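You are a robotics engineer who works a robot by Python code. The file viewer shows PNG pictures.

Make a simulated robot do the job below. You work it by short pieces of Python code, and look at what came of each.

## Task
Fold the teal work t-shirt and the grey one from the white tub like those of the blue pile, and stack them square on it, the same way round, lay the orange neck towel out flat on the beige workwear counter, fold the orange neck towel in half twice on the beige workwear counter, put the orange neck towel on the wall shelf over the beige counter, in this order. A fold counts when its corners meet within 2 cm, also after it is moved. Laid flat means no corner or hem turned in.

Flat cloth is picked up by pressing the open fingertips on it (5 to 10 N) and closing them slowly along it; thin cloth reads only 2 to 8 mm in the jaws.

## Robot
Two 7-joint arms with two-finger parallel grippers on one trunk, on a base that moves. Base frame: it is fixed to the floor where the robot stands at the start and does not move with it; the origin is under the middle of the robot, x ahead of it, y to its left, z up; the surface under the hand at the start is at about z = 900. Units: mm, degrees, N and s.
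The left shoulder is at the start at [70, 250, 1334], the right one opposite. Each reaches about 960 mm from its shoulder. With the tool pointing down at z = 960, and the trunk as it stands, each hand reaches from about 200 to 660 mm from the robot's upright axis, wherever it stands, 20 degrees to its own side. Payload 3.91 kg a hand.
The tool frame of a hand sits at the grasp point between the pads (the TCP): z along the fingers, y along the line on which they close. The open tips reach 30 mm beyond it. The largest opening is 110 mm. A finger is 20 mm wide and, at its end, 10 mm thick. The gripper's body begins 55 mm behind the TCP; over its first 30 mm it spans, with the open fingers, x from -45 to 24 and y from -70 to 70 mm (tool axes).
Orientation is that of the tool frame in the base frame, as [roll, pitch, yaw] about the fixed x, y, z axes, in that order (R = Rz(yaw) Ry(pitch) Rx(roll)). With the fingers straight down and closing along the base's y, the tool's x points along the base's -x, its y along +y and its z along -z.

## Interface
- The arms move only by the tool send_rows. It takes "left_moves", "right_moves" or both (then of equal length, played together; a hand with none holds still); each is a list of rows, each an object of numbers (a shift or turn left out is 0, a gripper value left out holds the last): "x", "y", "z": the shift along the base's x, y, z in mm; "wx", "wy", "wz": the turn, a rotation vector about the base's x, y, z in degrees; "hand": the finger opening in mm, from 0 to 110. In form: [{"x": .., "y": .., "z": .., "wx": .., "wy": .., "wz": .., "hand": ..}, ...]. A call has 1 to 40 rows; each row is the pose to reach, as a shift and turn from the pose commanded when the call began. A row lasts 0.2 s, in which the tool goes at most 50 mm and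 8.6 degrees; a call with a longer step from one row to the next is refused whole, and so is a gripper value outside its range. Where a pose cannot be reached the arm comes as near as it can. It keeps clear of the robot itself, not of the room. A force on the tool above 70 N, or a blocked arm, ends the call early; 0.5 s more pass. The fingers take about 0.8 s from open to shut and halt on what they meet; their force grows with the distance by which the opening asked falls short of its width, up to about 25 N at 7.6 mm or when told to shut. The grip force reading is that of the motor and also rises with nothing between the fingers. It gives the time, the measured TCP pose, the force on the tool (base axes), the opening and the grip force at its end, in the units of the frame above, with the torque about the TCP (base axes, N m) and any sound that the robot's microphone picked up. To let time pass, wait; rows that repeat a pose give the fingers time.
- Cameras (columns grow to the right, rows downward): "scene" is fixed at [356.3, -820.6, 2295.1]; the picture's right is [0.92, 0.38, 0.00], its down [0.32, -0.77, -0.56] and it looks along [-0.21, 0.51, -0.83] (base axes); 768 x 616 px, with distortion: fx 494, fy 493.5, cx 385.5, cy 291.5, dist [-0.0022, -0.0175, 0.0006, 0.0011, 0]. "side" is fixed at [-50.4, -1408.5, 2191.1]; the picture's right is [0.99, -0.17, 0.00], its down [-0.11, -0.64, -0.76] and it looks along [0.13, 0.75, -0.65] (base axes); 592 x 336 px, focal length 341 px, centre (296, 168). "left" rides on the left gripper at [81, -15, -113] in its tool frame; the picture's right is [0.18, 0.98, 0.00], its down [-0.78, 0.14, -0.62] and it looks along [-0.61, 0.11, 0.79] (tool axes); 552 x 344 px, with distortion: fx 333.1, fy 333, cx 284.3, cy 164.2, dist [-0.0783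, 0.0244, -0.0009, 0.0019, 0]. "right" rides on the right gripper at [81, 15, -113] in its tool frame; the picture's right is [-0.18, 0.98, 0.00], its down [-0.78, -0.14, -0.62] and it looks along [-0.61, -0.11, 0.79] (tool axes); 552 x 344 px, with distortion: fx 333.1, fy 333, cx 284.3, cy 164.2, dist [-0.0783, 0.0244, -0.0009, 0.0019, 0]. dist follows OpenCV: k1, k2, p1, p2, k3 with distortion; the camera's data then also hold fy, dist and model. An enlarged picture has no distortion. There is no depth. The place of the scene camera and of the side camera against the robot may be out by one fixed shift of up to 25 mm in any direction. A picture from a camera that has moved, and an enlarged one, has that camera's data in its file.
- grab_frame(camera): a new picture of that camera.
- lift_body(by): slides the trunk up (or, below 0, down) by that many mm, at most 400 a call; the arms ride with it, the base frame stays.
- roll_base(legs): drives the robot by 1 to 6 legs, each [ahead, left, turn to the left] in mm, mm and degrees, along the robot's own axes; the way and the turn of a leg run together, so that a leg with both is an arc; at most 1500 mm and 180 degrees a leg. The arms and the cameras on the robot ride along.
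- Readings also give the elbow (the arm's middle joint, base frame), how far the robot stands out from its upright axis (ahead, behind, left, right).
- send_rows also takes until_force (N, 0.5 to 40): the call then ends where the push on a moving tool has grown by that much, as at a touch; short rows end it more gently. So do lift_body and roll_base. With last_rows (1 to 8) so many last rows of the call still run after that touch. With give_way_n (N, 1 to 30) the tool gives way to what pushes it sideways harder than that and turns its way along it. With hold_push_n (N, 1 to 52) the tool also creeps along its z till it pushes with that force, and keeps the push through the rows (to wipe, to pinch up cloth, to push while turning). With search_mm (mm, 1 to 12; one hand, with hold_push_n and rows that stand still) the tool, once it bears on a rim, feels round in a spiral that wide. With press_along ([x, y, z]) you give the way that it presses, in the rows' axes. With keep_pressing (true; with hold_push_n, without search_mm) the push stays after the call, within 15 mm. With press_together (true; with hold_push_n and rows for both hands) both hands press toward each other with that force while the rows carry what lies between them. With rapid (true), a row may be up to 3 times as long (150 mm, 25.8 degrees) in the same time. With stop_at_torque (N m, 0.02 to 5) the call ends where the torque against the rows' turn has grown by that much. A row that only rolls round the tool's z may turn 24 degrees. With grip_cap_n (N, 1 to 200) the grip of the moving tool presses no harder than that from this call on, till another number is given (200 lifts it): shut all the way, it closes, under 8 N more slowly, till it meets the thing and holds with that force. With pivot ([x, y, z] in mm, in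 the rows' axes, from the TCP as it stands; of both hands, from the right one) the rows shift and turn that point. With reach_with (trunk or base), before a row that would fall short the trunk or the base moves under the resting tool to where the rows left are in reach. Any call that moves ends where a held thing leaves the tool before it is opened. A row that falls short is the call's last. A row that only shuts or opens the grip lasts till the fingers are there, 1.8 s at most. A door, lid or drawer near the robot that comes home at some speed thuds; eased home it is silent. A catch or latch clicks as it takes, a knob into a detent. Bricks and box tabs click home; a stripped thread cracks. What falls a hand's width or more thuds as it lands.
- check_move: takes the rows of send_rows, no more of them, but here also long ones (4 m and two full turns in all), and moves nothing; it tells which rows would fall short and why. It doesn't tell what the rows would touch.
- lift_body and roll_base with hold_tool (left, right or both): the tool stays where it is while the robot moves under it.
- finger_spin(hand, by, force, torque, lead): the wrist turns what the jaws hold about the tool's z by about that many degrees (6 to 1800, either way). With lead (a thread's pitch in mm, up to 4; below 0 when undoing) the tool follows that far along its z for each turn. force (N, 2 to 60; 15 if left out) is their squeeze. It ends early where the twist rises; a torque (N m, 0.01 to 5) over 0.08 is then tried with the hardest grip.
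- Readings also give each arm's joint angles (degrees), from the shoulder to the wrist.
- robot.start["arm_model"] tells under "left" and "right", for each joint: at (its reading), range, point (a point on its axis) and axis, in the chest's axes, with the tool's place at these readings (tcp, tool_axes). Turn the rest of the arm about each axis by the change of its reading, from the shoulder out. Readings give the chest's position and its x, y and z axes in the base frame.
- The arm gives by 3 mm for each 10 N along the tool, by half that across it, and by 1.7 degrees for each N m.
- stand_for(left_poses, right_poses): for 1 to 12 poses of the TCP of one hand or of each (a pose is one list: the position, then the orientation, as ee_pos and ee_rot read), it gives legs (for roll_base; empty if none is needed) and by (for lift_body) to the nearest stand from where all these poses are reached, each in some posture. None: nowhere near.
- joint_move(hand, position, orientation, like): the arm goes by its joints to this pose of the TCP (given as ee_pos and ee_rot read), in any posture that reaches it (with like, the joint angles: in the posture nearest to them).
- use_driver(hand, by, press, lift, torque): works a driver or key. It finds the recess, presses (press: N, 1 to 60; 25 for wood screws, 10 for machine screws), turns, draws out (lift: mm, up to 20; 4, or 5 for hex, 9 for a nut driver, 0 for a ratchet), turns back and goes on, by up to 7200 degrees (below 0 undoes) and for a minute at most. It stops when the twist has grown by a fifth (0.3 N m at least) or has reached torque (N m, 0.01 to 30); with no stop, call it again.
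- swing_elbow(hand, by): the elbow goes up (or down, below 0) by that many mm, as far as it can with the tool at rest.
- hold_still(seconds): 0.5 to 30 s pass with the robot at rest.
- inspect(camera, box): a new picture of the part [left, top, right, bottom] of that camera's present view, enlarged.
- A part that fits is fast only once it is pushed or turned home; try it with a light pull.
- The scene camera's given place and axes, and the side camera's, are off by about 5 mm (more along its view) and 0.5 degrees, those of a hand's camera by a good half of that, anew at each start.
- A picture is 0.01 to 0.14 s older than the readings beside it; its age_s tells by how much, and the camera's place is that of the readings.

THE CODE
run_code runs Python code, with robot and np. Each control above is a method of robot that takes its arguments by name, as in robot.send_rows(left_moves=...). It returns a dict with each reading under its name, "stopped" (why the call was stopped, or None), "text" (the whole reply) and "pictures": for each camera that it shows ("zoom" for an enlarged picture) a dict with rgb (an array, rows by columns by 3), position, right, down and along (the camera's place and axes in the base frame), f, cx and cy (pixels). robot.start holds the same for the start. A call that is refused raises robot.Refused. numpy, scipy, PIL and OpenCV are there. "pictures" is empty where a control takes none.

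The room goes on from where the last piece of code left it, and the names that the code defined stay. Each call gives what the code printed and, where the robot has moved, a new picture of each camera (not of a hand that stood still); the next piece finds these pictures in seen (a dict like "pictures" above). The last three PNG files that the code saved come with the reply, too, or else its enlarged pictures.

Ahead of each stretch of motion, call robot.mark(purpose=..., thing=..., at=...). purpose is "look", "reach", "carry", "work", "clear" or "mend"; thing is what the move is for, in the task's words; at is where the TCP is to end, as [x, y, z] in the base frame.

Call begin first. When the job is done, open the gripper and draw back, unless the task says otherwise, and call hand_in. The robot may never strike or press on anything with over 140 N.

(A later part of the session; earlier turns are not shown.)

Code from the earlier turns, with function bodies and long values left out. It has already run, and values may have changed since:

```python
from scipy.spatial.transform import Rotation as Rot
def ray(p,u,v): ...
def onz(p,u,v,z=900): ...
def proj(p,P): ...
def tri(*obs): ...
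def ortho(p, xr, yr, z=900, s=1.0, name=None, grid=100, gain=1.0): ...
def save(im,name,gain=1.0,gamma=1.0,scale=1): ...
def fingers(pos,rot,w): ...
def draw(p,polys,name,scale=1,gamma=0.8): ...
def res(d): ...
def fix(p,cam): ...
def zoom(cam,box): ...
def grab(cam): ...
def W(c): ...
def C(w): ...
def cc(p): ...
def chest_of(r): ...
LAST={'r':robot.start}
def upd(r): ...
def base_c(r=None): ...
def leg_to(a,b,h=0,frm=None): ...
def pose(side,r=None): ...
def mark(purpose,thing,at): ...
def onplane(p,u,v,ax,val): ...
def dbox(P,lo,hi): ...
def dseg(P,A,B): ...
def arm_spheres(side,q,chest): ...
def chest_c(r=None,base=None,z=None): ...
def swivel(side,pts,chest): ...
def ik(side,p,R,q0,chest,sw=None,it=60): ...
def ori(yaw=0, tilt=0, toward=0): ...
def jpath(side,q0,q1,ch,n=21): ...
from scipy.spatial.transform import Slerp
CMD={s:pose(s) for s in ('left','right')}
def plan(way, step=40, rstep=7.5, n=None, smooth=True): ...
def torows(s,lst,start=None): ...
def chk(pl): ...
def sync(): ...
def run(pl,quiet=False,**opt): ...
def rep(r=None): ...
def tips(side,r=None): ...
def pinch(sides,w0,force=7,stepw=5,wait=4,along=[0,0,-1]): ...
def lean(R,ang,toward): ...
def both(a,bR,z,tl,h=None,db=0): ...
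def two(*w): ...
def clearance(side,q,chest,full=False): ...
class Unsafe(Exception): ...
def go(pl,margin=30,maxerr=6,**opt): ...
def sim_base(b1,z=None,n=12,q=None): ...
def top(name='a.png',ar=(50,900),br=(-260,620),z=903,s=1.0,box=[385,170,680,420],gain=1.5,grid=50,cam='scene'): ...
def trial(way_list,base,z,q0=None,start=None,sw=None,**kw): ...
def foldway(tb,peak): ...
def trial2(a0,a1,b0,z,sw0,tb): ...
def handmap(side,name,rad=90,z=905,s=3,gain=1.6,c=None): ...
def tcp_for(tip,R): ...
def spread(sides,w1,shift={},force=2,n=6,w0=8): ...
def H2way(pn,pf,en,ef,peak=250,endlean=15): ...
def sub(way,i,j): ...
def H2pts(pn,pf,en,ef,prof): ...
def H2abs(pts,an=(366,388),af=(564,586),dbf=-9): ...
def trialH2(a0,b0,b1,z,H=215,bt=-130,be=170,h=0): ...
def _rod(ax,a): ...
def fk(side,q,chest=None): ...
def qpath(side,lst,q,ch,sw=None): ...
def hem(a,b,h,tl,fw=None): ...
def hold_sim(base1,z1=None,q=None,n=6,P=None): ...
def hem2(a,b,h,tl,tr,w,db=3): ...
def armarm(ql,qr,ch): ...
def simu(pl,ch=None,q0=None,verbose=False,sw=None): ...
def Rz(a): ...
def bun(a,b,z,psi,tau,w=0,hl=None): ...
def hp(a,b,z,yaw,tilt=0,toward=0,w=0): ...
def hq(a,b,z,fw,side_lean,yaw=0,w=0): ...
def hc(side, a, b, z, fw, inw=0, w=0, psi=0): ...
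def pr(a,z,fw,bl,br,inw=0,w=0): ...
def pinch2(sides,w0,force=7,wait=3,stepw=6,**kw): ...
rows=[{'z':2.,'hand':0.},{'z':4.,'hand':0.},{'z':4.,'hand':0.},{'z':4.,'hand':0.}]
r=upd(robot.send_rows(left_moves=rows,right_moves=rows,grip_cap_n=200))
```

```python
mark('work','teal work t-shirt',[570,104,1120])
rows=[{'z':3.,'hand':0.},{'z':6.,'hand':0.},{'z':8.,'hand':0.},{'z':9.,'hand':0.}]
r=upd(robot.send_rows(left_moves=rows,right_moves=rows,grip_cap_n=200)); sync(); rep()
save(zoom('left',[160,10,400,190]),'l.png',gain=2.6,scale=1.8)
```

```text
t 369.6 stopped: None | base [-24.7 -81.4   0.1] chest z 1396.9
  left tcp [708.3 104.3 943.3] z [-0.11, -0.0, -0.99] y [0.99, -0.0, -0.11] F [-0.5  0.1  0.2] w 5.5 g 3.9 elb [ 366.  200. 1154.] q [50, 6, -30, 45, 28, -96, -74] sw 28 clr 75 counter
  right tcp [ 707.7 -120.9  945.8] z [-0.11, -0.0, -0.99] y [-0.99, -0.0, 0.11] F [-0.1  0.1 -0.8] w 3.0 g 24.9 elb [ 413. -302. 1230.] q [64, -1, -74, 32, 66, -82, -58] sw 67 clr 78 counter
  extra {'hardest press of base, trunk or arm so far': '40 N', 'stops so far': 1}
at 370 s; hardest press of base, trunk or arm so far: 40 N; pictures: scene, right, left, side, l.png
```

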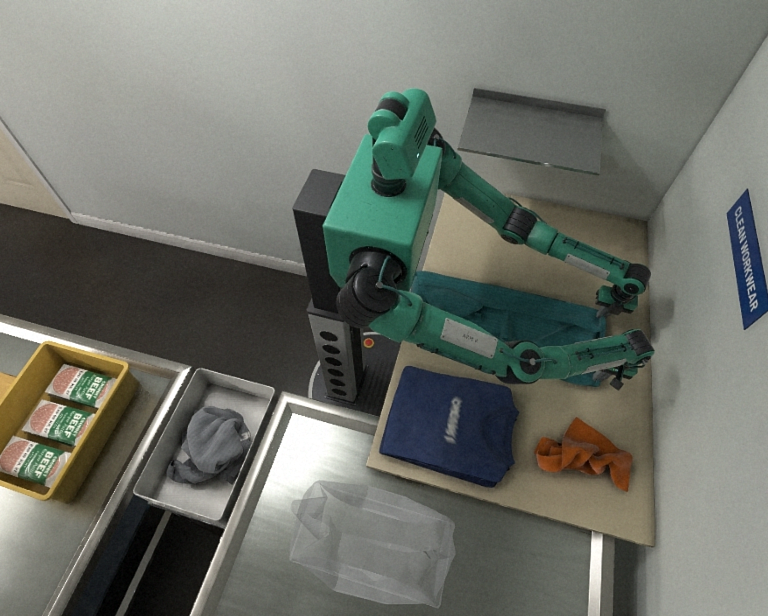

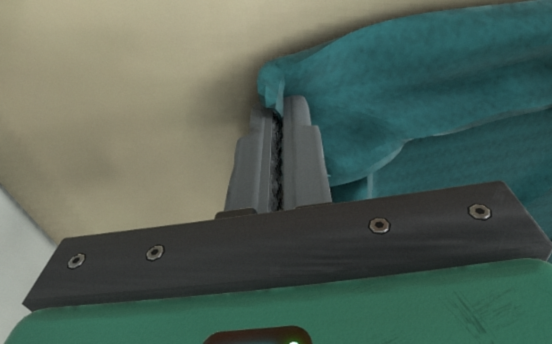

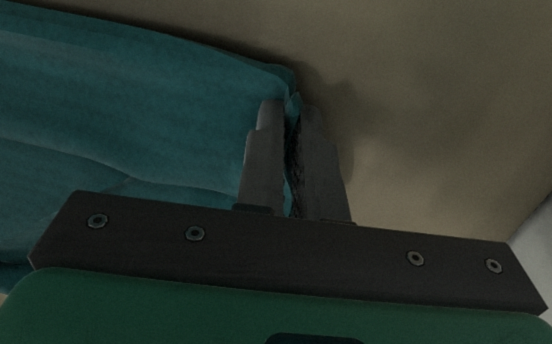

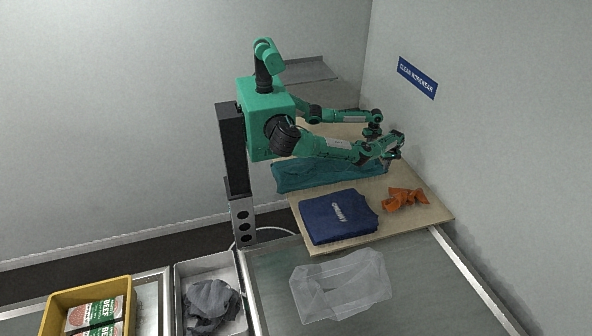

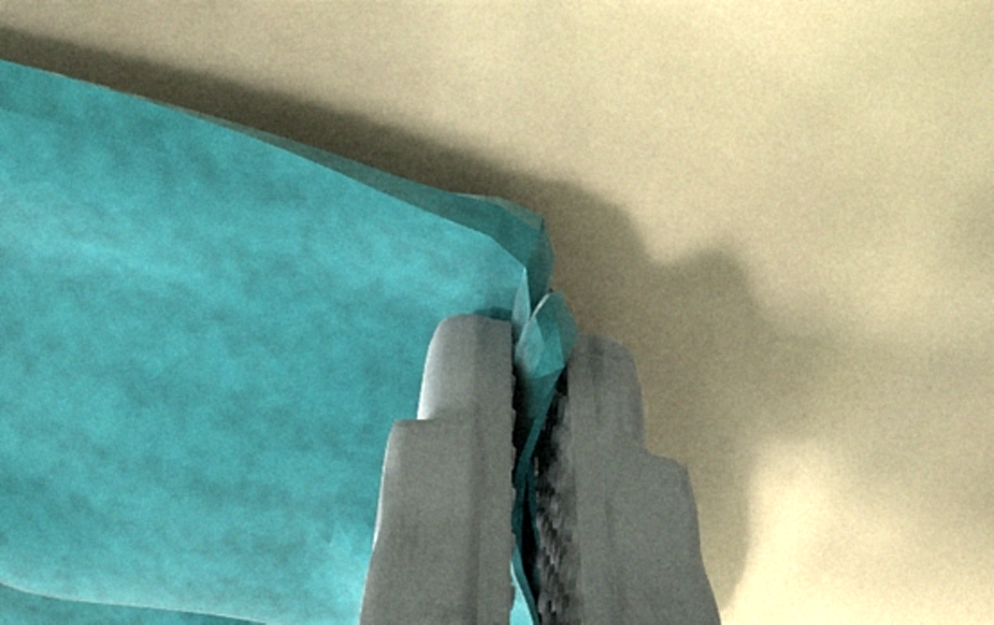

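```python
bl,br=106,-119
r=go(plan(two(pr(692,950,2,bl,br),pr(645,1030,18,bl,br),pr(585,1100,34,bl,br)),step=32),margin=30)
save(zoom('side',[270,110,400,210]),'s2.png',gain=1.5,scale=1.6)
assert r['left_width']>2.5 and r['right_width']>1.5
assert sim_base([-330,-78,0])>35
r=upd(robot.roll_base(legs=[leg_to(-330,-78,0)])); sync(); rep()
save(zoom('side',[250,110,380,210]),'s3.png',gain=1.5,scale=1.6); save(zoom('scene',[390,230,560,380]),'s.png',gain=1.6,scale=1.4)
```

```text
sim left 8 rows; clear (46, 'shelf', 4, 7) err 0 q [27, 22, -28, 118, 16, -101, -55] elb [ 237.  311. 1071.] sw 32
 sim right 8 rows; clear (97, 'fwall', 18, 0) err 0 q [66, 25, -80, 110, 35, -91, -10] elb [ 391. -481. 1247.] sw 73
t 372.4 stopped: None | base [-24.7 -81.4   0.1] chest z 1396.2
  left tcp [ 567.7  106.  1125.4] z [0.55, 0.0, -0.83] y [0.83, -0.0, 0.55] F [-0.3 -0.1  0.5] w 5.5 g 3.3 elb [ 235.  309. 1071.] q [27, 22, -28, 118, 16, -102, -55] sw 31 clr 47 shelf
  right tcp [ 567.  -118.8 1126. ] z [0.56, 0.0, -0.83] y [-0.83, 0.0, -0.56] F [-0.3 -0.2 -0.4] w 3.0 g 25.0 elb [ 388. -482. 1245.] q [65, 25, -79, 111, 35, -92, -10] sw 72 clr 226 pile
  extra {'hardest press of base, trunk or arm so far': '40 N', 'stops so far': 1}
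 sim base {'left': (49, 'shelf', 4, np.float64(0.0)), 'right': (226, 'pile', 17, np.float64(0.0))}
t 375.2 stopped: None | base [-335.   -76.9   -0.3] chest z 1396.1
  left tcp [ 253.1  107.3 1126.1] z [0.55, 0.0, -0.83] y [0.83, -0.0, 0.55] F [ 0.1 -0.4  0.7] w 5.5 g 3.6 elb [ -77.  312. 1071.] q [27, 22, -28, 119, 16, -102, -55] sw 31 clr 114 shelf
  right tcp [ 251.4 -116.6 1125.9] z [0.57, -0.0, -0.82] y [-0.82, 0.0, -0.57] F [-0.6 -0.2  0. ] w 3.0 g 24.8 elb [  72. -479. 1244.] q [65, 25, -80, 111, 34, -92, -10] sw 72 clr 226 pile
  extra {'hardest press of base, trunk or arm so far': '40 N', 'stops so far': 1}
at 376 s; hardest press of base, trunk or arm so far: 40 N; pictures: scene, right, left, side, s2.png, s3.png, s.png
```

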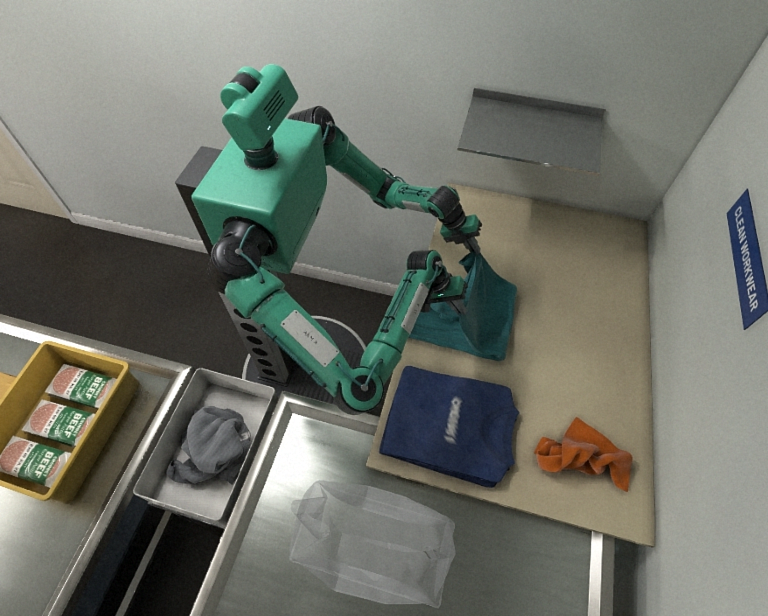

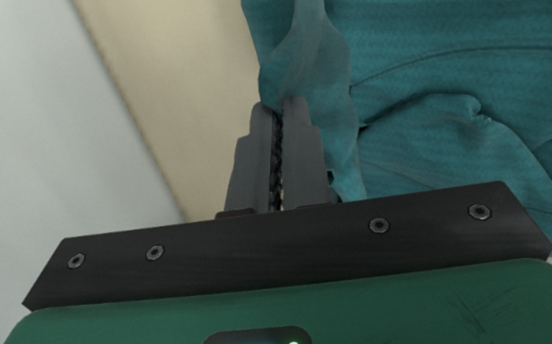

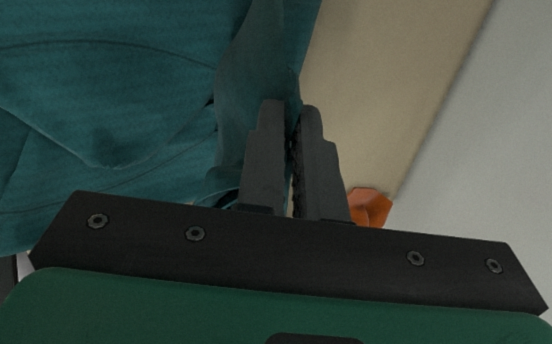

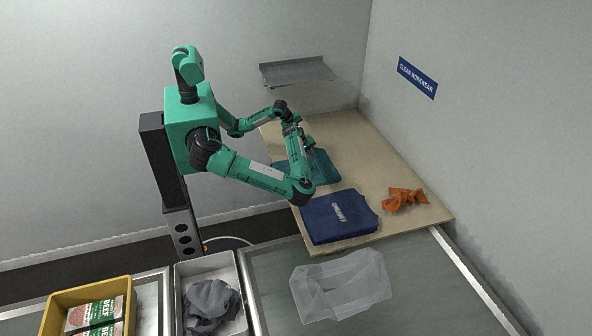

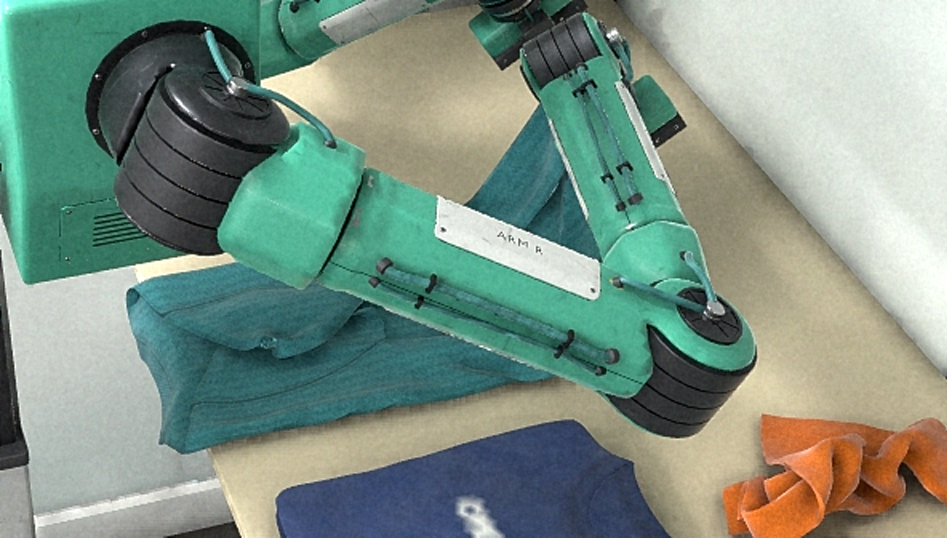

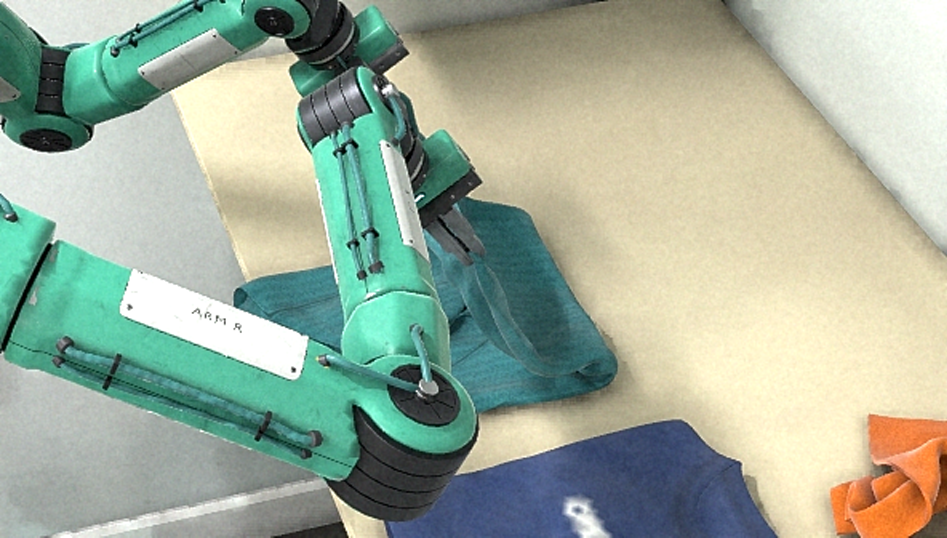

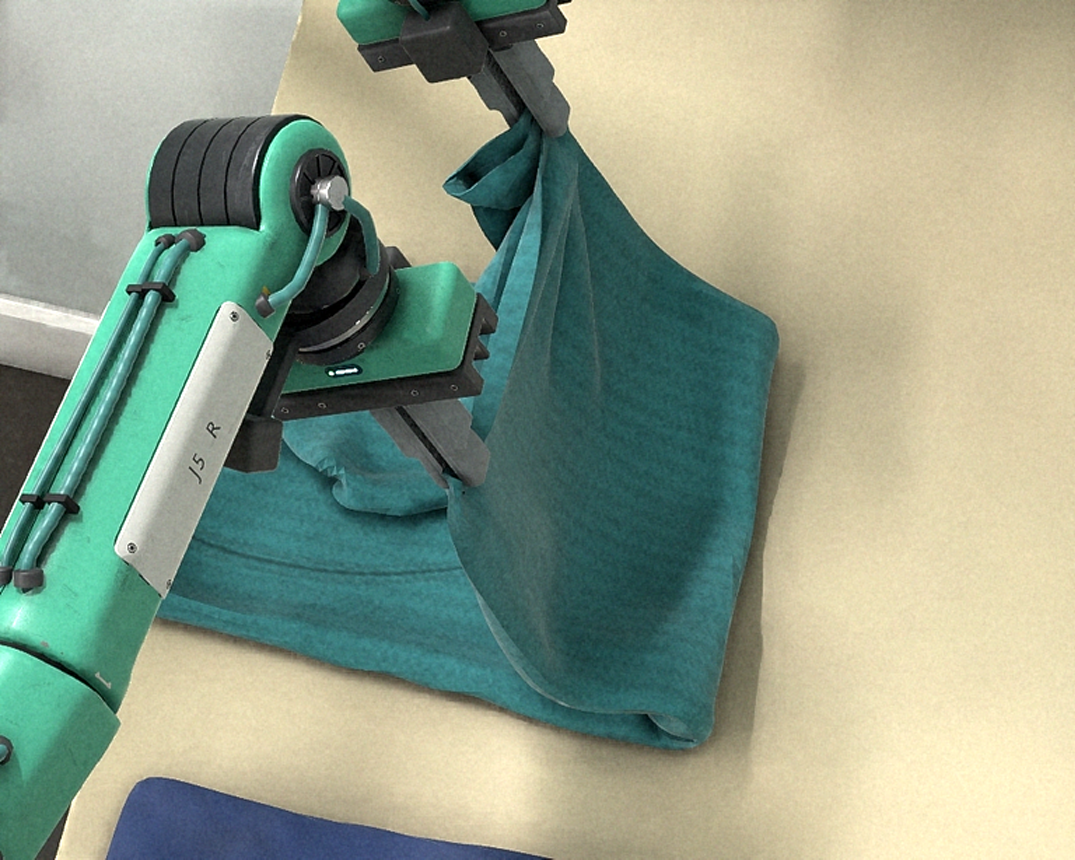

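```python
mark('work','teal work t-shirt',[78,108,946])
bl,br=109,-115
r=go(plan(two(pr(190,1030,38,bl,br),pr(128,962,43,bl,br),pr(99,926,45,bl,br)),step=30),margin=30)
p=top('a.png',ar=(0,550),br=(-300,250),s=1.6,box=[370,220,560,420])
save(zoom('left',[100,0,450,220]),'l.png',gain=2.6,scale=1.8); save(zoom('right',[100,0,450,220]),'r.png',gain=1.8,scale=1.8)
```

```text
sim left 9 rows; clear (89, 'counter', 18, 8) err 0 q [-11, 31, -36, 127, -16, -67, -39] elb [-317.  371. 1051.] sw 31
 sim right 9 rows; clear (89, 'counter', 17, 8) err 0 q [45, 25, -102, 118, -5, -93, 11] elb [  -7. -479. 1131.] sw 66
t 378.7 stopped: None | base [-334.9  -76.9   -0.3] chest z 1396.9
  left tcp [ 78.5 108.8 946.9] z [0.71, 0.0, -0.71] y [0.71, -0.0, 0.71] F [ 0.5 -0.1  0.8] w 5.5 g 3.4 elb [-315.  373. 1054.] q [-11, 32, -37, 127, -17, -67, -39] sw 31 clr 91 counter
  right tcp [  79.8 -115.7  947.2] z [0.7, -0.0, -0.71] y [-0.71, 0.0, -0.7] F [-0.2 -0.6  0. ] w 3.0 g 25.0 elb [  -9. -480. 1130.] q [44, 25, -101, 118, -6, -93, 10] sw 65 clr 90 counter
  extra {'hardest press of base, trunk or arm so far': '40 N', 'stops so far': 1}
at 379 s; hardest press of base, trunk or arm so far: 40 N; pictures: scene, right, left, side, a.png, l.png, r.png
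```

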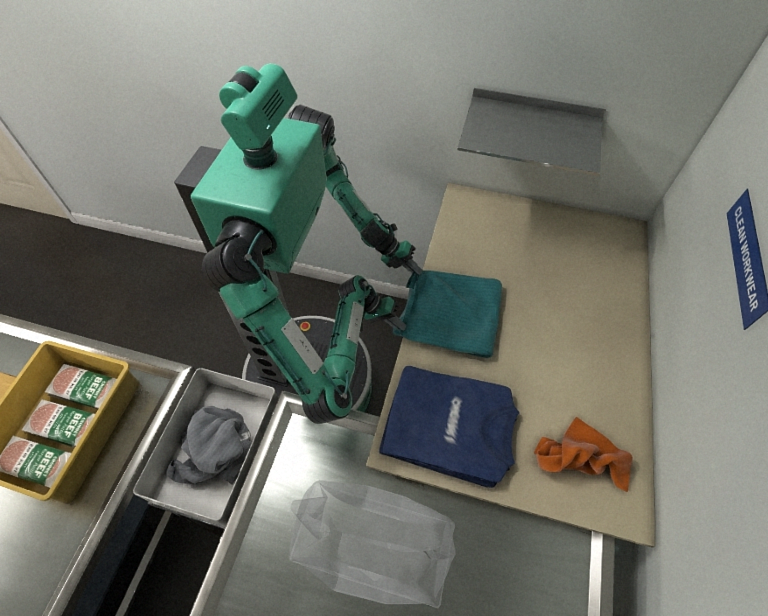

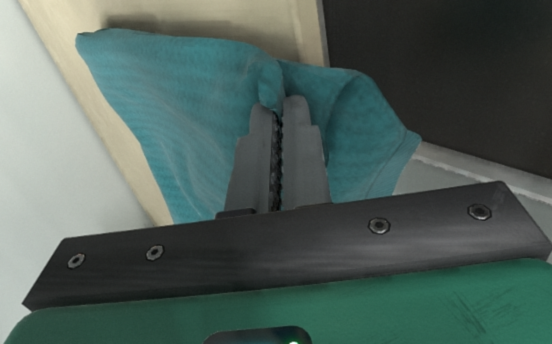

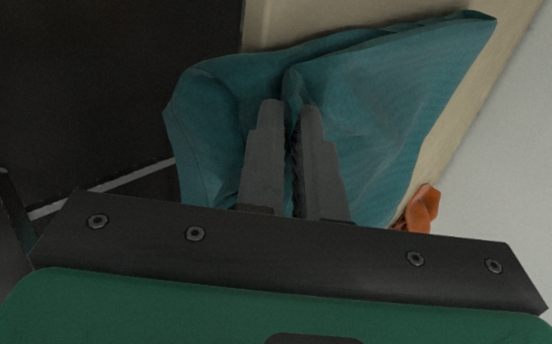

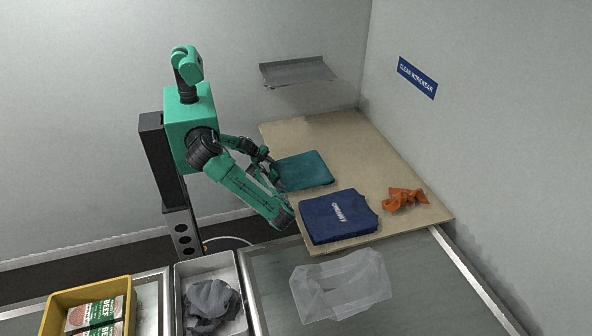

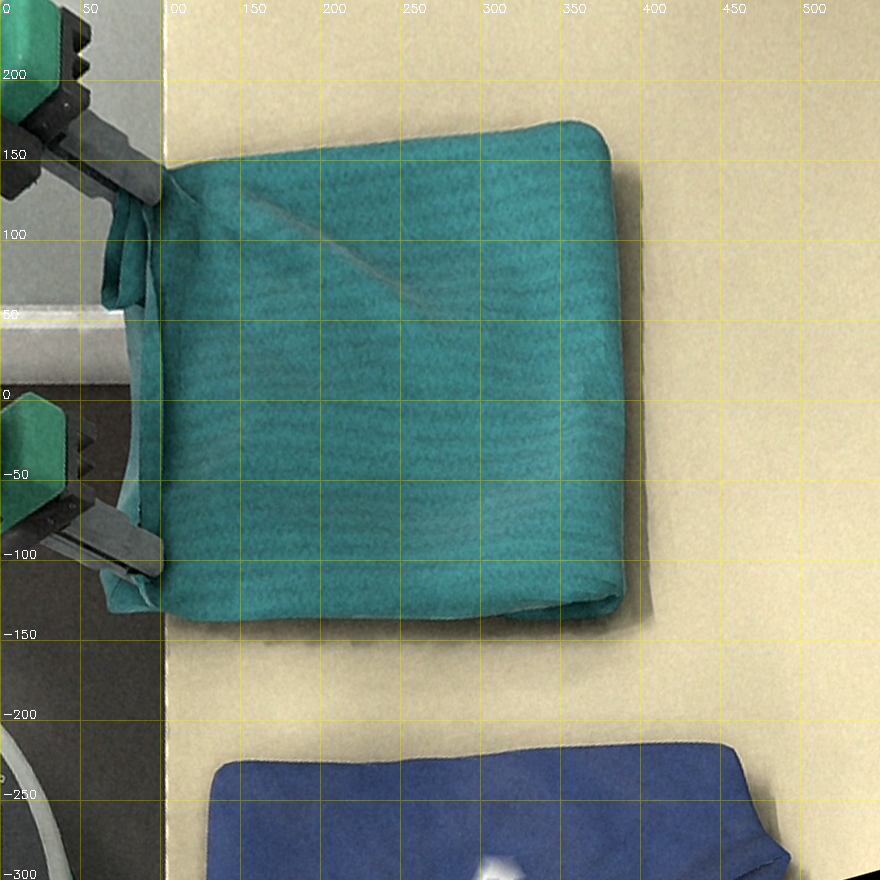

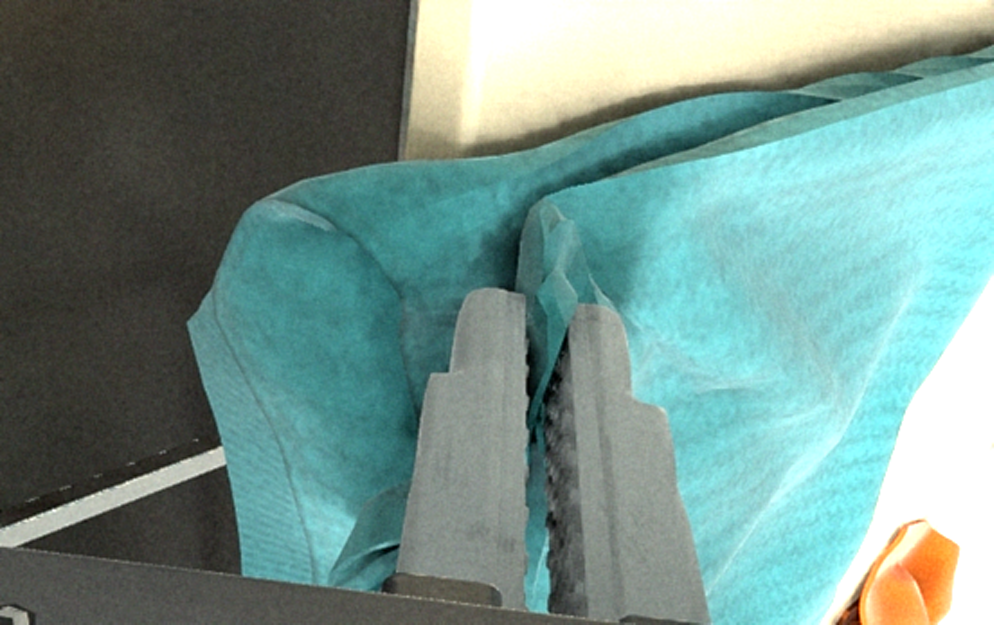

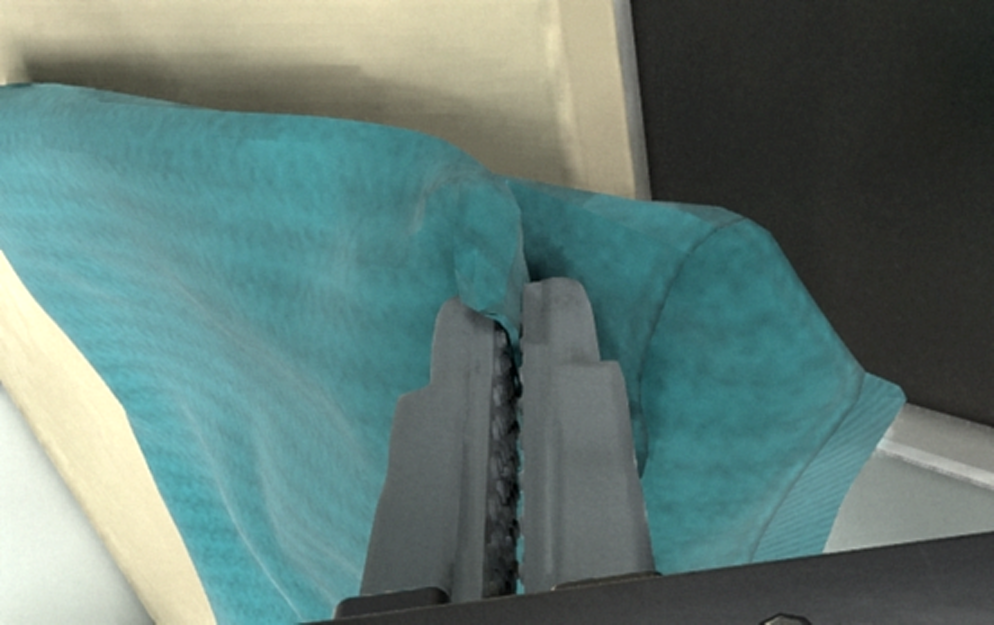

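```python
mark('clear','teal work t-shirt',[20,110,985])
pl=plan(two(pr(100,924,45,109,-115,0,20)))
for s in pl: pl[s]*=2
go(pl,quiet=True)
go(plan(two(pr(70,942,48,109,-115,0,20),pr(45,960,52,110,-115,0,20)),step=20),quiet=True)
mark('reach','teal work t-shirt',[-10,140,895])
assert sim_base([-520,-62,0])>30
trial([two(pr(15,895,90,140,-140,22,64))],[-520,-62,0],1397)
p=top('a.png',ar=(0,550),br=(-300,250),s=1.6,box=[370,220,560,420])
```

```text
sim left 2 rows; clear (87, 'counter', 18, 0) err 0 q [-11, 31, -37, 126, -16, -67, -38] elb [-315.  372. 1053.] sw 32
 sim right 2 rows; clear (87, 'counter', 17, 0) err 0 q [44, 25, -101, 117, -6, -93, 10] elb [ -10. -479. 1130.] sw 66
 sim left 4 rows; clear (103, 'counter', 18, 0) err 0 q [-22, 34, -37, 134, -31, -63, -33] elb [-374.  386. 1075.] sw 25
 sim right 4 rows; clear (103, 'counter', 17, 0) err 0 q [42, 24, -107, 125, -17, -104, 12] elb [ -22. -469. 1114.] sw 59
 sim base {'left': (130, 'lwall', 7, np.float64(1.0)), 'right': (154, 'counter', 17, np.float64(0.0))}
 sim left 6 rows; clear (118, 'lwall', 7, 1) err 0 q [-15, -2, 7, 91, -67, 33, -27] elb [-539.  175. 1007.] sw 0
 sim right 6 rows; clear (91, 'steel', 12, 5) err 0 q [48, 29, -120, 90, -64, -75, 43] elb [-192. -491. 1150.] sw 100
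at 382 s; hardest press of base, trunk or arm so far: 40 N; pictures: scene, right, left, side, a.png
```

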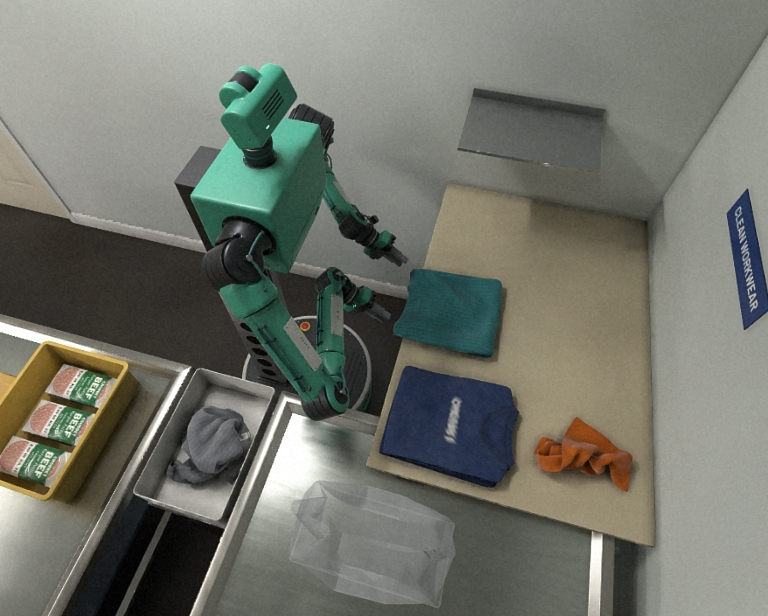

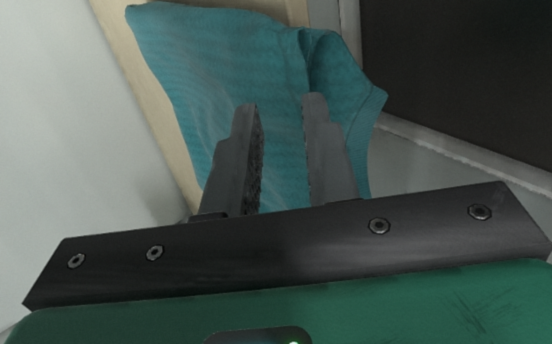

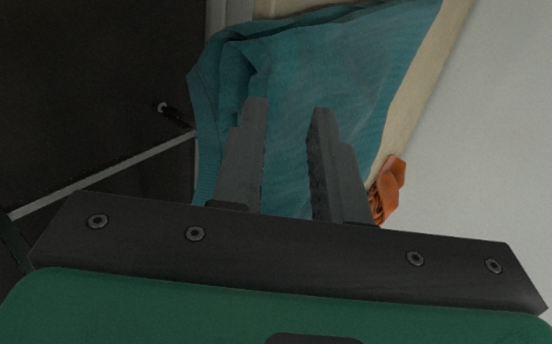

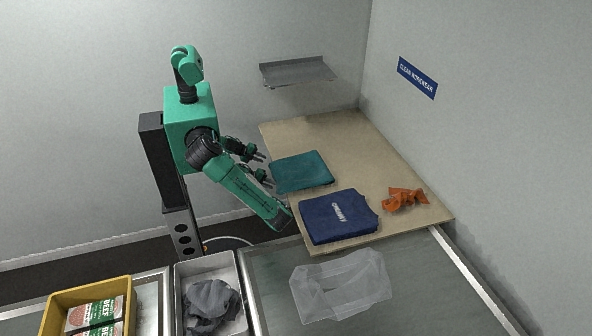

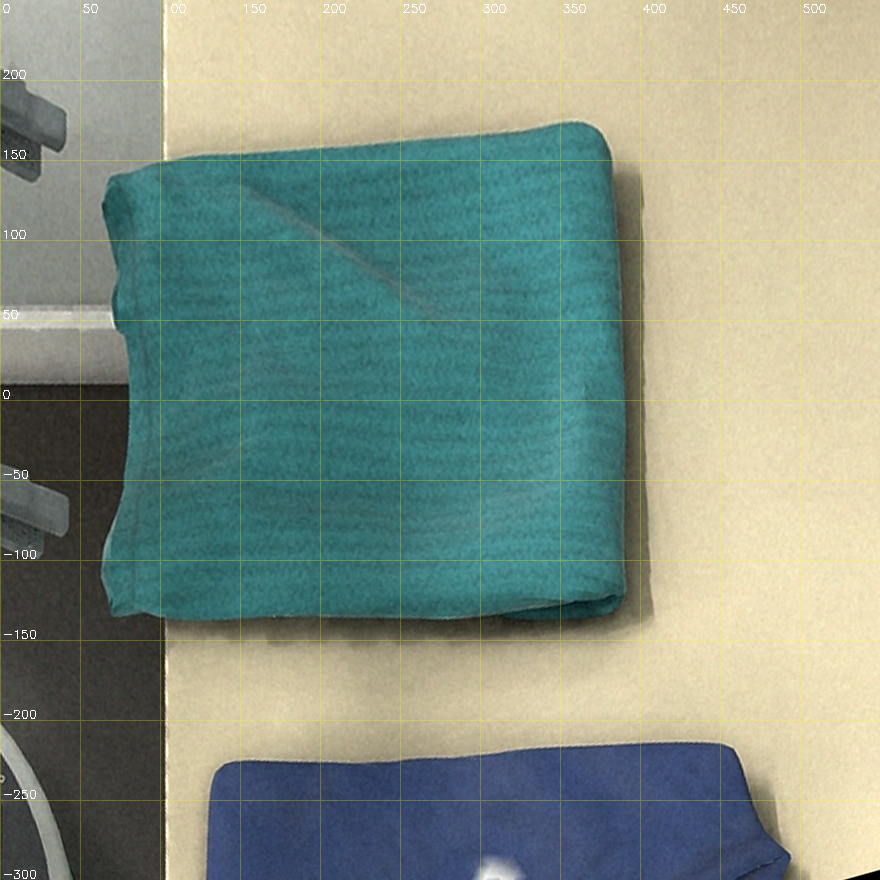

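```python
import io,contextlib
def quiet(f,*a,**k):
    with contextlib.redirect_stdout(io.StringIO()): return f(*a,**k)
def follow(ways,base,z,q0,n=5):
    # ways: list of (left,right) poses; returns worst clearance, ik error, final q
    chx=chest_c(base=base,z=z); q=dict(q0); mc=1e9; me=0; aa=1e9
    prev=None
    for wp in ways:
        for t in (np.linspace(0,1,n+1)[1:] if prev else [1]):
            for i,s in enumerate(('left','right')):
                if prev: p=prev[i][0]*(1-t)+wp[i][0]*t; R=Slerp([0,1],Rot.from_matrix([prev[i][1],wp[i][1]]))(t).as_matrix()
                else: p,R=wp[i][:2]
                q[s],e1,e2=ik(s,p,R,q[s],chx,it=30 if prev else 120); me=max(me,e1+3*e2); mc=min(mc,clearance(s,q[s],chx)[0])
            aa=min(aa,armarm(q['left'],q['right'],chx)[0])
        prev=wp
    return round(mc),round(me),round(aa),q
PILE_TOP=936
qn={s:np.array(LAST['r'][s+'_joint angles']) for s in CMD}
seed={'left':np.array([60,-5,-50,50,40,-90,-60.]),'right':np.array([65,20,-75,50,60,-85,-50.])}
for inw in (20,):
  lay=[pr(423,958,-30,-262,-482,inw),pr(330,1045,-10,-262,-482,inw),pr(245,1130,15,-262,-482,inw),pr(160,1225,40,-262,-482,inw)]
  for a0 in (-150,-200,-250):
    for h in (-5,-15,-25):
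      for z in (1330,1430):
        o=follow(lay[:1],[a0,-90,h],z,seed); o2=follow(lay,[a0,-90,h],z,o[3])
        print(inw,a0,h,z,o[:3],o2[:3],o2[3]['left'].round().astype(int).tolist(),o2[3]['right'].round().astype(int).tolist())
```

```text
20 -150 -5 1330 (53, 0, 175) (53, 56, 98) [90, -10, -80, 131, 54, -114, 37] [61, 127, -60, 143, 117, -36, -86]
20 -150 -5 1430 (53, 0, 175) (53, 61, 97) [73, -8, -92, 131, 34, -114, 32] [37, 124, -67, 143, 94, -11, -80]
20 -150 -15 1330 (53, 0, 175) (53, 12, 131) [96, -3, -82, 136, 61, -114, 48] [46, 107, -40, 143, 106, -41, -72]
20 -150 -15 1430 (53, 0, 175) (53, 14, 130) [83, -3, -96, 136, 43, -114, 48] [32, 104, -49, 143, 82, -26, -65]
20 -150 -25 1330 (53, 4, 175) (47, 4, 163) [102, 3, -85, 140, 68, -114, 59] [45, 76, -30, 139, 93, -64, -64]
20 -150 -25 1430 (53, 37, 171) (53, 37, 162) [90, 1, -100, 141, 50, -114, 62] [35, 79, -41, 139, 80, -49, -67]
20 -200 -5 1330 (53, 0, 175) (53, 0, 132) [82, -5, -77, 129, 47, -114, 24] [53, 117, -52, 143, 109, -36, -75]
20 -200 -5 1430 (53, 9, 179) (-334, 1816, 179) [45, 141, 76, 3, 163, -114, -171] [35, 114, -58, 143, 82, -18, -64]
20 -200 -15 1330 (53, 10, 174) (53, 10, 170) [89, 3, -79, 134, 54, -114, 36] [43, 93, -33, 138, 96, -51, -64]
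20 -200 -15 1430 (53, 41, 172) (53, 41, 168) [72, 5, -88, 134, 33, -114, 30] [31, 92, -42, 139, 80, -38, -63]
20 -200 -25 1330 (53, 54, 173) (53, 54, 173) [96, 11, -83, 140, 61, -114, 47] [50, 65, -34, 133, 87, -71, -63]
20 -200 -25 1430 (53, 80, 173) (53, 1450, 170) [82, 11, -95, 140, 41, -114, 47] [169, -22, -83, 3, 72, -94, -171]
20 -250 -5 1330 (56, 20, 182) (-388, 1740, 182) [169, 71, -60, 3, 28, -106, -171] [43, 108, -40, 137, 102, -39, -68]
20 -250 -5 1430 (64, 52, 188) (-398, 1829, 180) [49, 146, 101, 3, 54, -54, -171] [29, 106, -47, 138, 81, -25, -60]
20 -250 -15 1330 (53, 58, 174) (53, 58, 173) [81, 8, -74, 131, 47, -114, 23] [46, 78, -32, 132, 89, -62, -62]
20 -250 -15 1430 (55, 84, 176) (55, 1788, -66) [169, 6, -31, 3, 62, -94, -171] [169, -22, -68, 3, 82, -81, -171]
20 -250 -25 1330 (53, 99, 180) (53, 1351, 54) [88, 18, -78, 137, 54, -114, 34] [169, -22, -71, 3, 85, -87, -171]
20 -250 -25 1430 (53, 128, 182) (53, 1446, 170) [68, 19, -82, 137, 30, -114, 26] [169, -22, -70, 3, 80, -111, -171]
at 382 s; hardest press of base, trunk or arm so far: 40 N; pictures: none, as the robot has not moved
```

```python
def pc(a,b,z,fw,hl,inw=0,w=0,psi=0):
    e=Rz(psi)@np.array([0,1.,0])
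    return (hc('left',a+hl*e[0],b+hl*e[1],z,fw,inw,w,psi),hc('right',a-hl*e[0],b-hl*e[1],z,fw,inw,w,psi))
def rel_to(pt,b_from,b_to):
    d=Rz(-b_from[2])@np.array([pt[0]-b_from[0],pt[1]-b_from[1],0]); d=Rz(b_to[2])@d; return b_to[0]+d[0],b_to[1]+d[1],b_to[2]-b_from[2]
B0=[-520,-62,0]
for z0,S1,S2,f0,f1 in ((1397,[-270,-90,-12],[-170,-90,-12],35,15),(1397,[-290,-90,-18],[-180,-90,-18],35,15),(1397,[-280,-90,-15],[-170,-90,-15],20,5)):
    print('==',z0,S1,f0)
    q=quiet(trial,[two(pc(15,0,895,90,140,20,64),pc(98,0,895,90,112,20,64))],B0,z0)
    a,b,psi=rel_to((135,-372),S1,B0)
    q=trial([two(pc(105,0,1000,80,112,20),pc(100,-30,1150,60,112,20),pc(40,-130,1235,45,112,20,0,psi/2),pc(a,b,1240,f0,112,20,0,psi))],B0,z0,q)
    q=trial([two(pc(160,-372,1190,(f0+f1)/2,112,20),pc(205,-372,1115,f1,112,20))],S1,z0,q)
    q=trial([two(pc(370,-372,1035,-10,112,20),pc(423,-372,958,-30,112,20))],S2,z0,q)
```

```text
== 1397 [-270, -90, -12] 35
 sim left 15 rows; clear (68, 'counter', 18, 0) err 69 q [51, -2, -61, 130, -160, 114, 171] elb [-136.  156. 1152.] sw 42
 sim right 15 rows; clear (68, 'counter', 17, 0) err 0 q [127, 87, -125, 133, 91, -50, -63] elb [-417. -710. 1409.] sw 91
 sim left 5 rows; clear (133, 'counter', 7, 4) err 19 q [40, 6, -51, 114, -149, 106, 167] elb [ 113.  113. 1097.] sw 34
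 sim right 5 rows; clear (229, 'pile', 17, 4) err 0 q [112, 63, -130, 112, 104, -45, -67] elb [-145. -729. 1458.] sw 111
 sim left 7 rows; clear (53, 'pile', 17, 6) err 0 q [47, -2, -37, 51, -120, 100, 140] elb [ 242.   52. 1138.] sw 27
 sim right 7 rows; clear (53, 'pile', 18, 6) err 0 q [77, 15, -125, 26, 138, -94, -93] elb [ 196. -515. 1299.] sw 126
== 1397 [-290, -90, -18] 35
 sim left 14 rows; clear (68, 'counter', 18, 0) err 77 q [50, 4, -57, 132, -160, 114, 171] elb [-136.  198. 1151.] sw 42
 sim right 14 rows; clear (68, 'counter', 17, 0) err 0 q [126, 71, -129, 127, 95, -40, -63] elb [-328. -685. 1471.] sw 102
 sim left 5 rows; clear (132, 'counter', 7, 4) err 23 q [38, 12, -46, 117, -148, 106, 167] elb [ 116.  112. 1096.] sw 35
 sim right 5 rows; clear (229, 'pile', 17, 4) err 0 q [109, 50, -129, 104, 112, -42, -72] elb [-147. -710. 1473.] sw 115
 sim left 7 rows; clear (53, 'pile', 17, 6) err 0 q [44, 5, -33, 57, -119, 101, 143] elb [ 247.   58. 1123.] sw 27
 sim right 7 rows; clear (63, 'pile', 18, 6) err 26 q [75, 4, -125, 15, 138, -98, -96] elb [ 169. -480. 1283.] sw 124
== 1397 [-280, -90, -15] 20
 sim left 15 rows; clear (68, 'counter', 18, 0) err 87 q [50, -1, -50, 127, -145, 114, 171] elb [-137.  169. 1151.] sw 36
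 sim right 15 rows; clear (68, 'counter', 17, 0) err 0 q [127, 71, -126, 123, 107, -56, -64] elb [-328. -685. 1474.] sw 100
 sim left 5 rows; clear (133, 'counter', 7, 4) err 32 q [39, 7, -44, 111, -139, 109, 167] elb [ 114.  102. 1097.] sw 31
 sim right 5 rows; clear (239, 'pile', 17, 4) err 0 q [109, 52, -128, 102, 116, -53, -71] elb [-118. -708. 1470.] sw 114
 sim left 6 rows; clear (53, 'pile', 17, 5) err 0 q [45, 2, -35, 56, -120, 100, 142] elb [ 246.   58. 1126.] sw 27
 sim right 6 rows; clear (53, 'pile', 18, 5) err 0 q [73, 5, -125, 9, 137, -101, -99] elb [ 192. -466. 1267.] sw 125
at 382 s; hardest press of base, trunk or arm so far: 40 N; pictures: none, as the robot has not moved
```

```python
B0=[-520,-70,0]
for zc,inw in ((1230,20),(1200,15),(1260,10)):
    z0=1397; S1=[-280,-90,-15]; S2=[-170,-90,-15]; f0,f1=30,10; dz=z0-zc
    print('==',zc,inw)
    q=trial([two(pc(15,0,895+dz,90,140,inw,64))],B0,z0)
    q=trial([two(pc(98,0,895,90,112,inw,64))],B0,zc,q)
    a,b,psi=rel_to((135,-372),S1,B0)
    q=trial([two(pc(100,-10,1150,65,112,inw),pc(40,-130,1235,45,112,inw,0,psi/2),pc(a,b,1240,f0,112,inw,0,psi))],B0,z0,q)
    q=trial([two(pc(160,-372,1190,(f0+f1)/2,112,inw),pc(205,-372,1115,f1,112,inw))],S1,z0,q)
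    q=trial([two(pc(370,-372,1035,-10,112,inw),pc(423,-372,958,-30,112,inw))],S2,z0,q)
```

```text
== 1230 20
 sim left 6 rows; clear (102, 'lwall', 7, 3) err 0 q [-14, 33, -19, 119, -52, -11, -13] elb [-516.  395. 1065.] sw 44
 sim right 6 rows; clear (179, 'steel', 19, 5) err 0 q [59, 38, -116, 117, -52, -77, 24] elb [-174. -549. 1222.] sw 94
 sim left 3 rows; clear (70, 'counter', 18, 2) err 0 q [2, 33, -29, 109, -47, -15, -14] elb [-420.  388.  889.] sw 43
 sim right 3 rows; clear (55, 'steel', 11, 0) err 0 q [63, 32, -112, 106, -46, -69, 27] elb [-143. -515. 1065.] sw 95
 sim left 12 rows; clear (48, 'lwall', 7, 3) err 1 q [66, 9, -67, 129, 43, -114, 15] elb [ -84.  227. 1245.] sw 61
 sim right 12 rows; clear (158, 'counter', 17, 0) err 0 q [120, 77, -120, 128, 97, -51, -63] elb [-357. -706. 1442.] sw 95
 sim left 4 rows; clear (130, 'shelf', 7, 3) err 0 q [54, 19, -64, 113, 51, -94, 1] elb [ 187.  158. 1180.] sw 55
 sim right 4 rows; clear (234, 'pile', 17, 3) err 0 q [106, 56, -123, 105, 110, -51, -69] elb [-137. -719. 1453.] sw 110
 sim left 6 rows; clear (53, 'pile', 17, 5) err 0 q [53, 9, -56, 56, 81, -90, -34] elb [ 285.   95. 1164.] sw 50
 sim right 6 rows; clear (53, 'pile', 18, 5) err 0 q [72, 5, -122, 9, 134, -101, -99] elb [ 192. -466. 1267.] sw 122
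== 1200 15
 sim left 6 rows; clear (107, 'lwall', 7, 3) err 0 q [-12, 36, -23, 124, -48, -22, -16] elb [-501.  409. 1072.] sw 44
 sim right 6 rows; clear (185, 'steel', 7, 0) err 0 q [60, 36, -113, 121, -47, -83, 19] elb [-166. -542. 1225.] sw 90
 sim left 3 rows; clear (72, 'counter', 18, 2) err 0 q [4, 33, -31, 114, -42, -24, -20] elb [-411.  389.  861.] sw 43
 sim right 3 rows; clear (48, 'steel', 10, 0) err 0 q [64, 31, -110, 109, -40, -75, 22] elb [-138. -510. 1039.] sw 92
 sim left 12 rows; clear (76, 'lwall', 7, 2) err 4 q [73, 9, -72, 127, 49, -114, 21] elb [ -68.  223. 1290.] sw 68
 sim right 12 rows; clear (174, 'counter', 17, 0) err 0 q [108, 77, -104, 130, 89, -57, -55] elb [-348. -706. 1425.] sw 92
 sim left 4 rows; clear (124, 'shelf', 7, 3) err 0 q [61, 18, -71, 111, 55, -94, 6] elb [ 209.  150. 1219.] sw 63
 sim right 4 rows; clear (236, 'pile', 17, 3) err 0 q [97, 57, -110, 107, 98, -59, -61] elb [-140. -724. 1419.] sw 102
 sim left 6 rows; clear (55, 'pile', 17, 5) err 0 q [57, 8, -64, 53, 85, -90, -34] elb [ 298.   83. 1187.] sw 57
 sim right 6 rows; clear (55, 'pile', 18, 5) err 0 q [74, 8, -113, 18, 121, -98, -94] elb [ 189. -485. 1279.] sw 112
== 1260 10
 sim left 6 rows; clear (128, 'lwall', 7, 1) err 0 q [-15, 27, -21, 116, -69, -19, -3] elb [-528.  353. 1044.] sw 33
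 sim right 6 rows; clear (172, 'steel', 19, 5) err 0 q [55, 31, -115, 112, -49, -88, 23] elb [-169. -512. 1189.] sw 88
 sim left 3 rows; clear (73, 'counter', 18, 2) err 0 q [-1, 24, -27, 106, -60, -21, -9] elb [-439.  336.  891.] sw 32
 sim right 3 rows; clear (69, 'steel', 10, 0) err 0 q [59, 26, -111, 101, -43, -80, 25] elb [-142. -480. 1063.] sw 90
 sim left 12 rows; clear (102, 'lwall', 7, 2) err 14 q [79, 8, -77, 124, 55, -114, 26] elb [ -58.  214. 1328.] sw 75
 sim right 12 rows; clear (144, 'counter', 17, 0) err 0 q [98, 76, -94, 132, 82, -63, -49] elb [-336. -703. 1413.] sw 90
 sim left 4 rows; clear (132, 'shelf', 7, 3) err 0 q [67, 17, -76, 109, 59, -95, 9] elb [ 224.  136. 1252.] sw 69
 sim right 4 rows; clear (237, 'pile', 17, 3) err 0 q [90, 57, -100, 108, 89, -66, -55] elb [-137. -724. 1393.] sw 97
 sim left 6 rows; clear (56, 'pile', 17, 5) err 0 q [60, 6, -70, 49, 88, -92, -34] elb [ 306.   66. 1206.] sw 63
 sim right 6 rows; clear (56, 'pile', 18, 5) err 0 q [74, 9, -105, 22, 110, -98, -90] elb [ 187. -491. 1280.] sw 105
at 382 s; hardest press of base, trunk or arm so far: 40 N; pictures: none, as the robot has not moved
```

```python
r=upd(robot.roll_base(legs=[leg_to(-520,-70,0)])); sync(); assert not r['stopped']
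dz=r['chest position'][2]-1215
r=go(plan(two(pc(10,0,897+dz,90,136,15,64))),quiet=True)
assert sim_base(base_c(),1215)>30
r=upd(robot.lift_body(by=-dz)); sync(); rep()
zl=cc(grab('left')); zr=cc(grab('right')); zs=cc(zoom('scene',[375,260,445,350]))
save(zl,'l.png',gain=2.4,scale=1.8); save(zr,'r.png',gain=1.7,scale=1.8); save(zs,'s.png',gain=1.6,scale=1.4)
```

```text
sim left 6 rows; clear (112, 'lwall', 7, 3) err 0 q [-13, 34, -23, 123, -52, -20, -14] elb [-511.  398. 1066.] sw 42
 sim right 6 rows; clear (186, 'steel', 7, 0) err 0 q [59, 35, -114, 120, -48, -84, 20] elb [-166. -535. 1217.] sw 90
 sim base {'left': (133, 'lwall', 7, np.float64(0.0)), 'right': (49, 'steel', 10, np.float64(0.0))}
t 388.9 stopped: None | base [-516.6  -69.4   -0.4] chest z 1215.3
  left tcp [-19.4 143.2 897.5] z [0.97, -0.26, 0.0] y [-0.0, 0.0, 1.0] F [-0.6 -0.5  1. ] w 63.6 g 0.1 elb [-514.  397.  885.] q [-14, 34, -22, 123, -52, -20, -14] sw 42 clr 132 lwall
  right tcp [ -19.6 -143.9  897.8] z [0.97, 0.26, 0.0] y [0.0, 0.0, -1.0] F [-0.7 -0.4  0. ] w 64.0 g 0.1 elb [-164. -535. 1034.] q [59, 35, -114, 120, -48, -85, 19] sw 90 clr 50 steel
  extra {'hardest press of base, trunk or arm so far': '40 N', 'stops so far': 1}
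at 389 s; hardest press of base, trunk or arm so far: 40 N; pictures: scene, right, left, side, l.png, r.png, s.png
```

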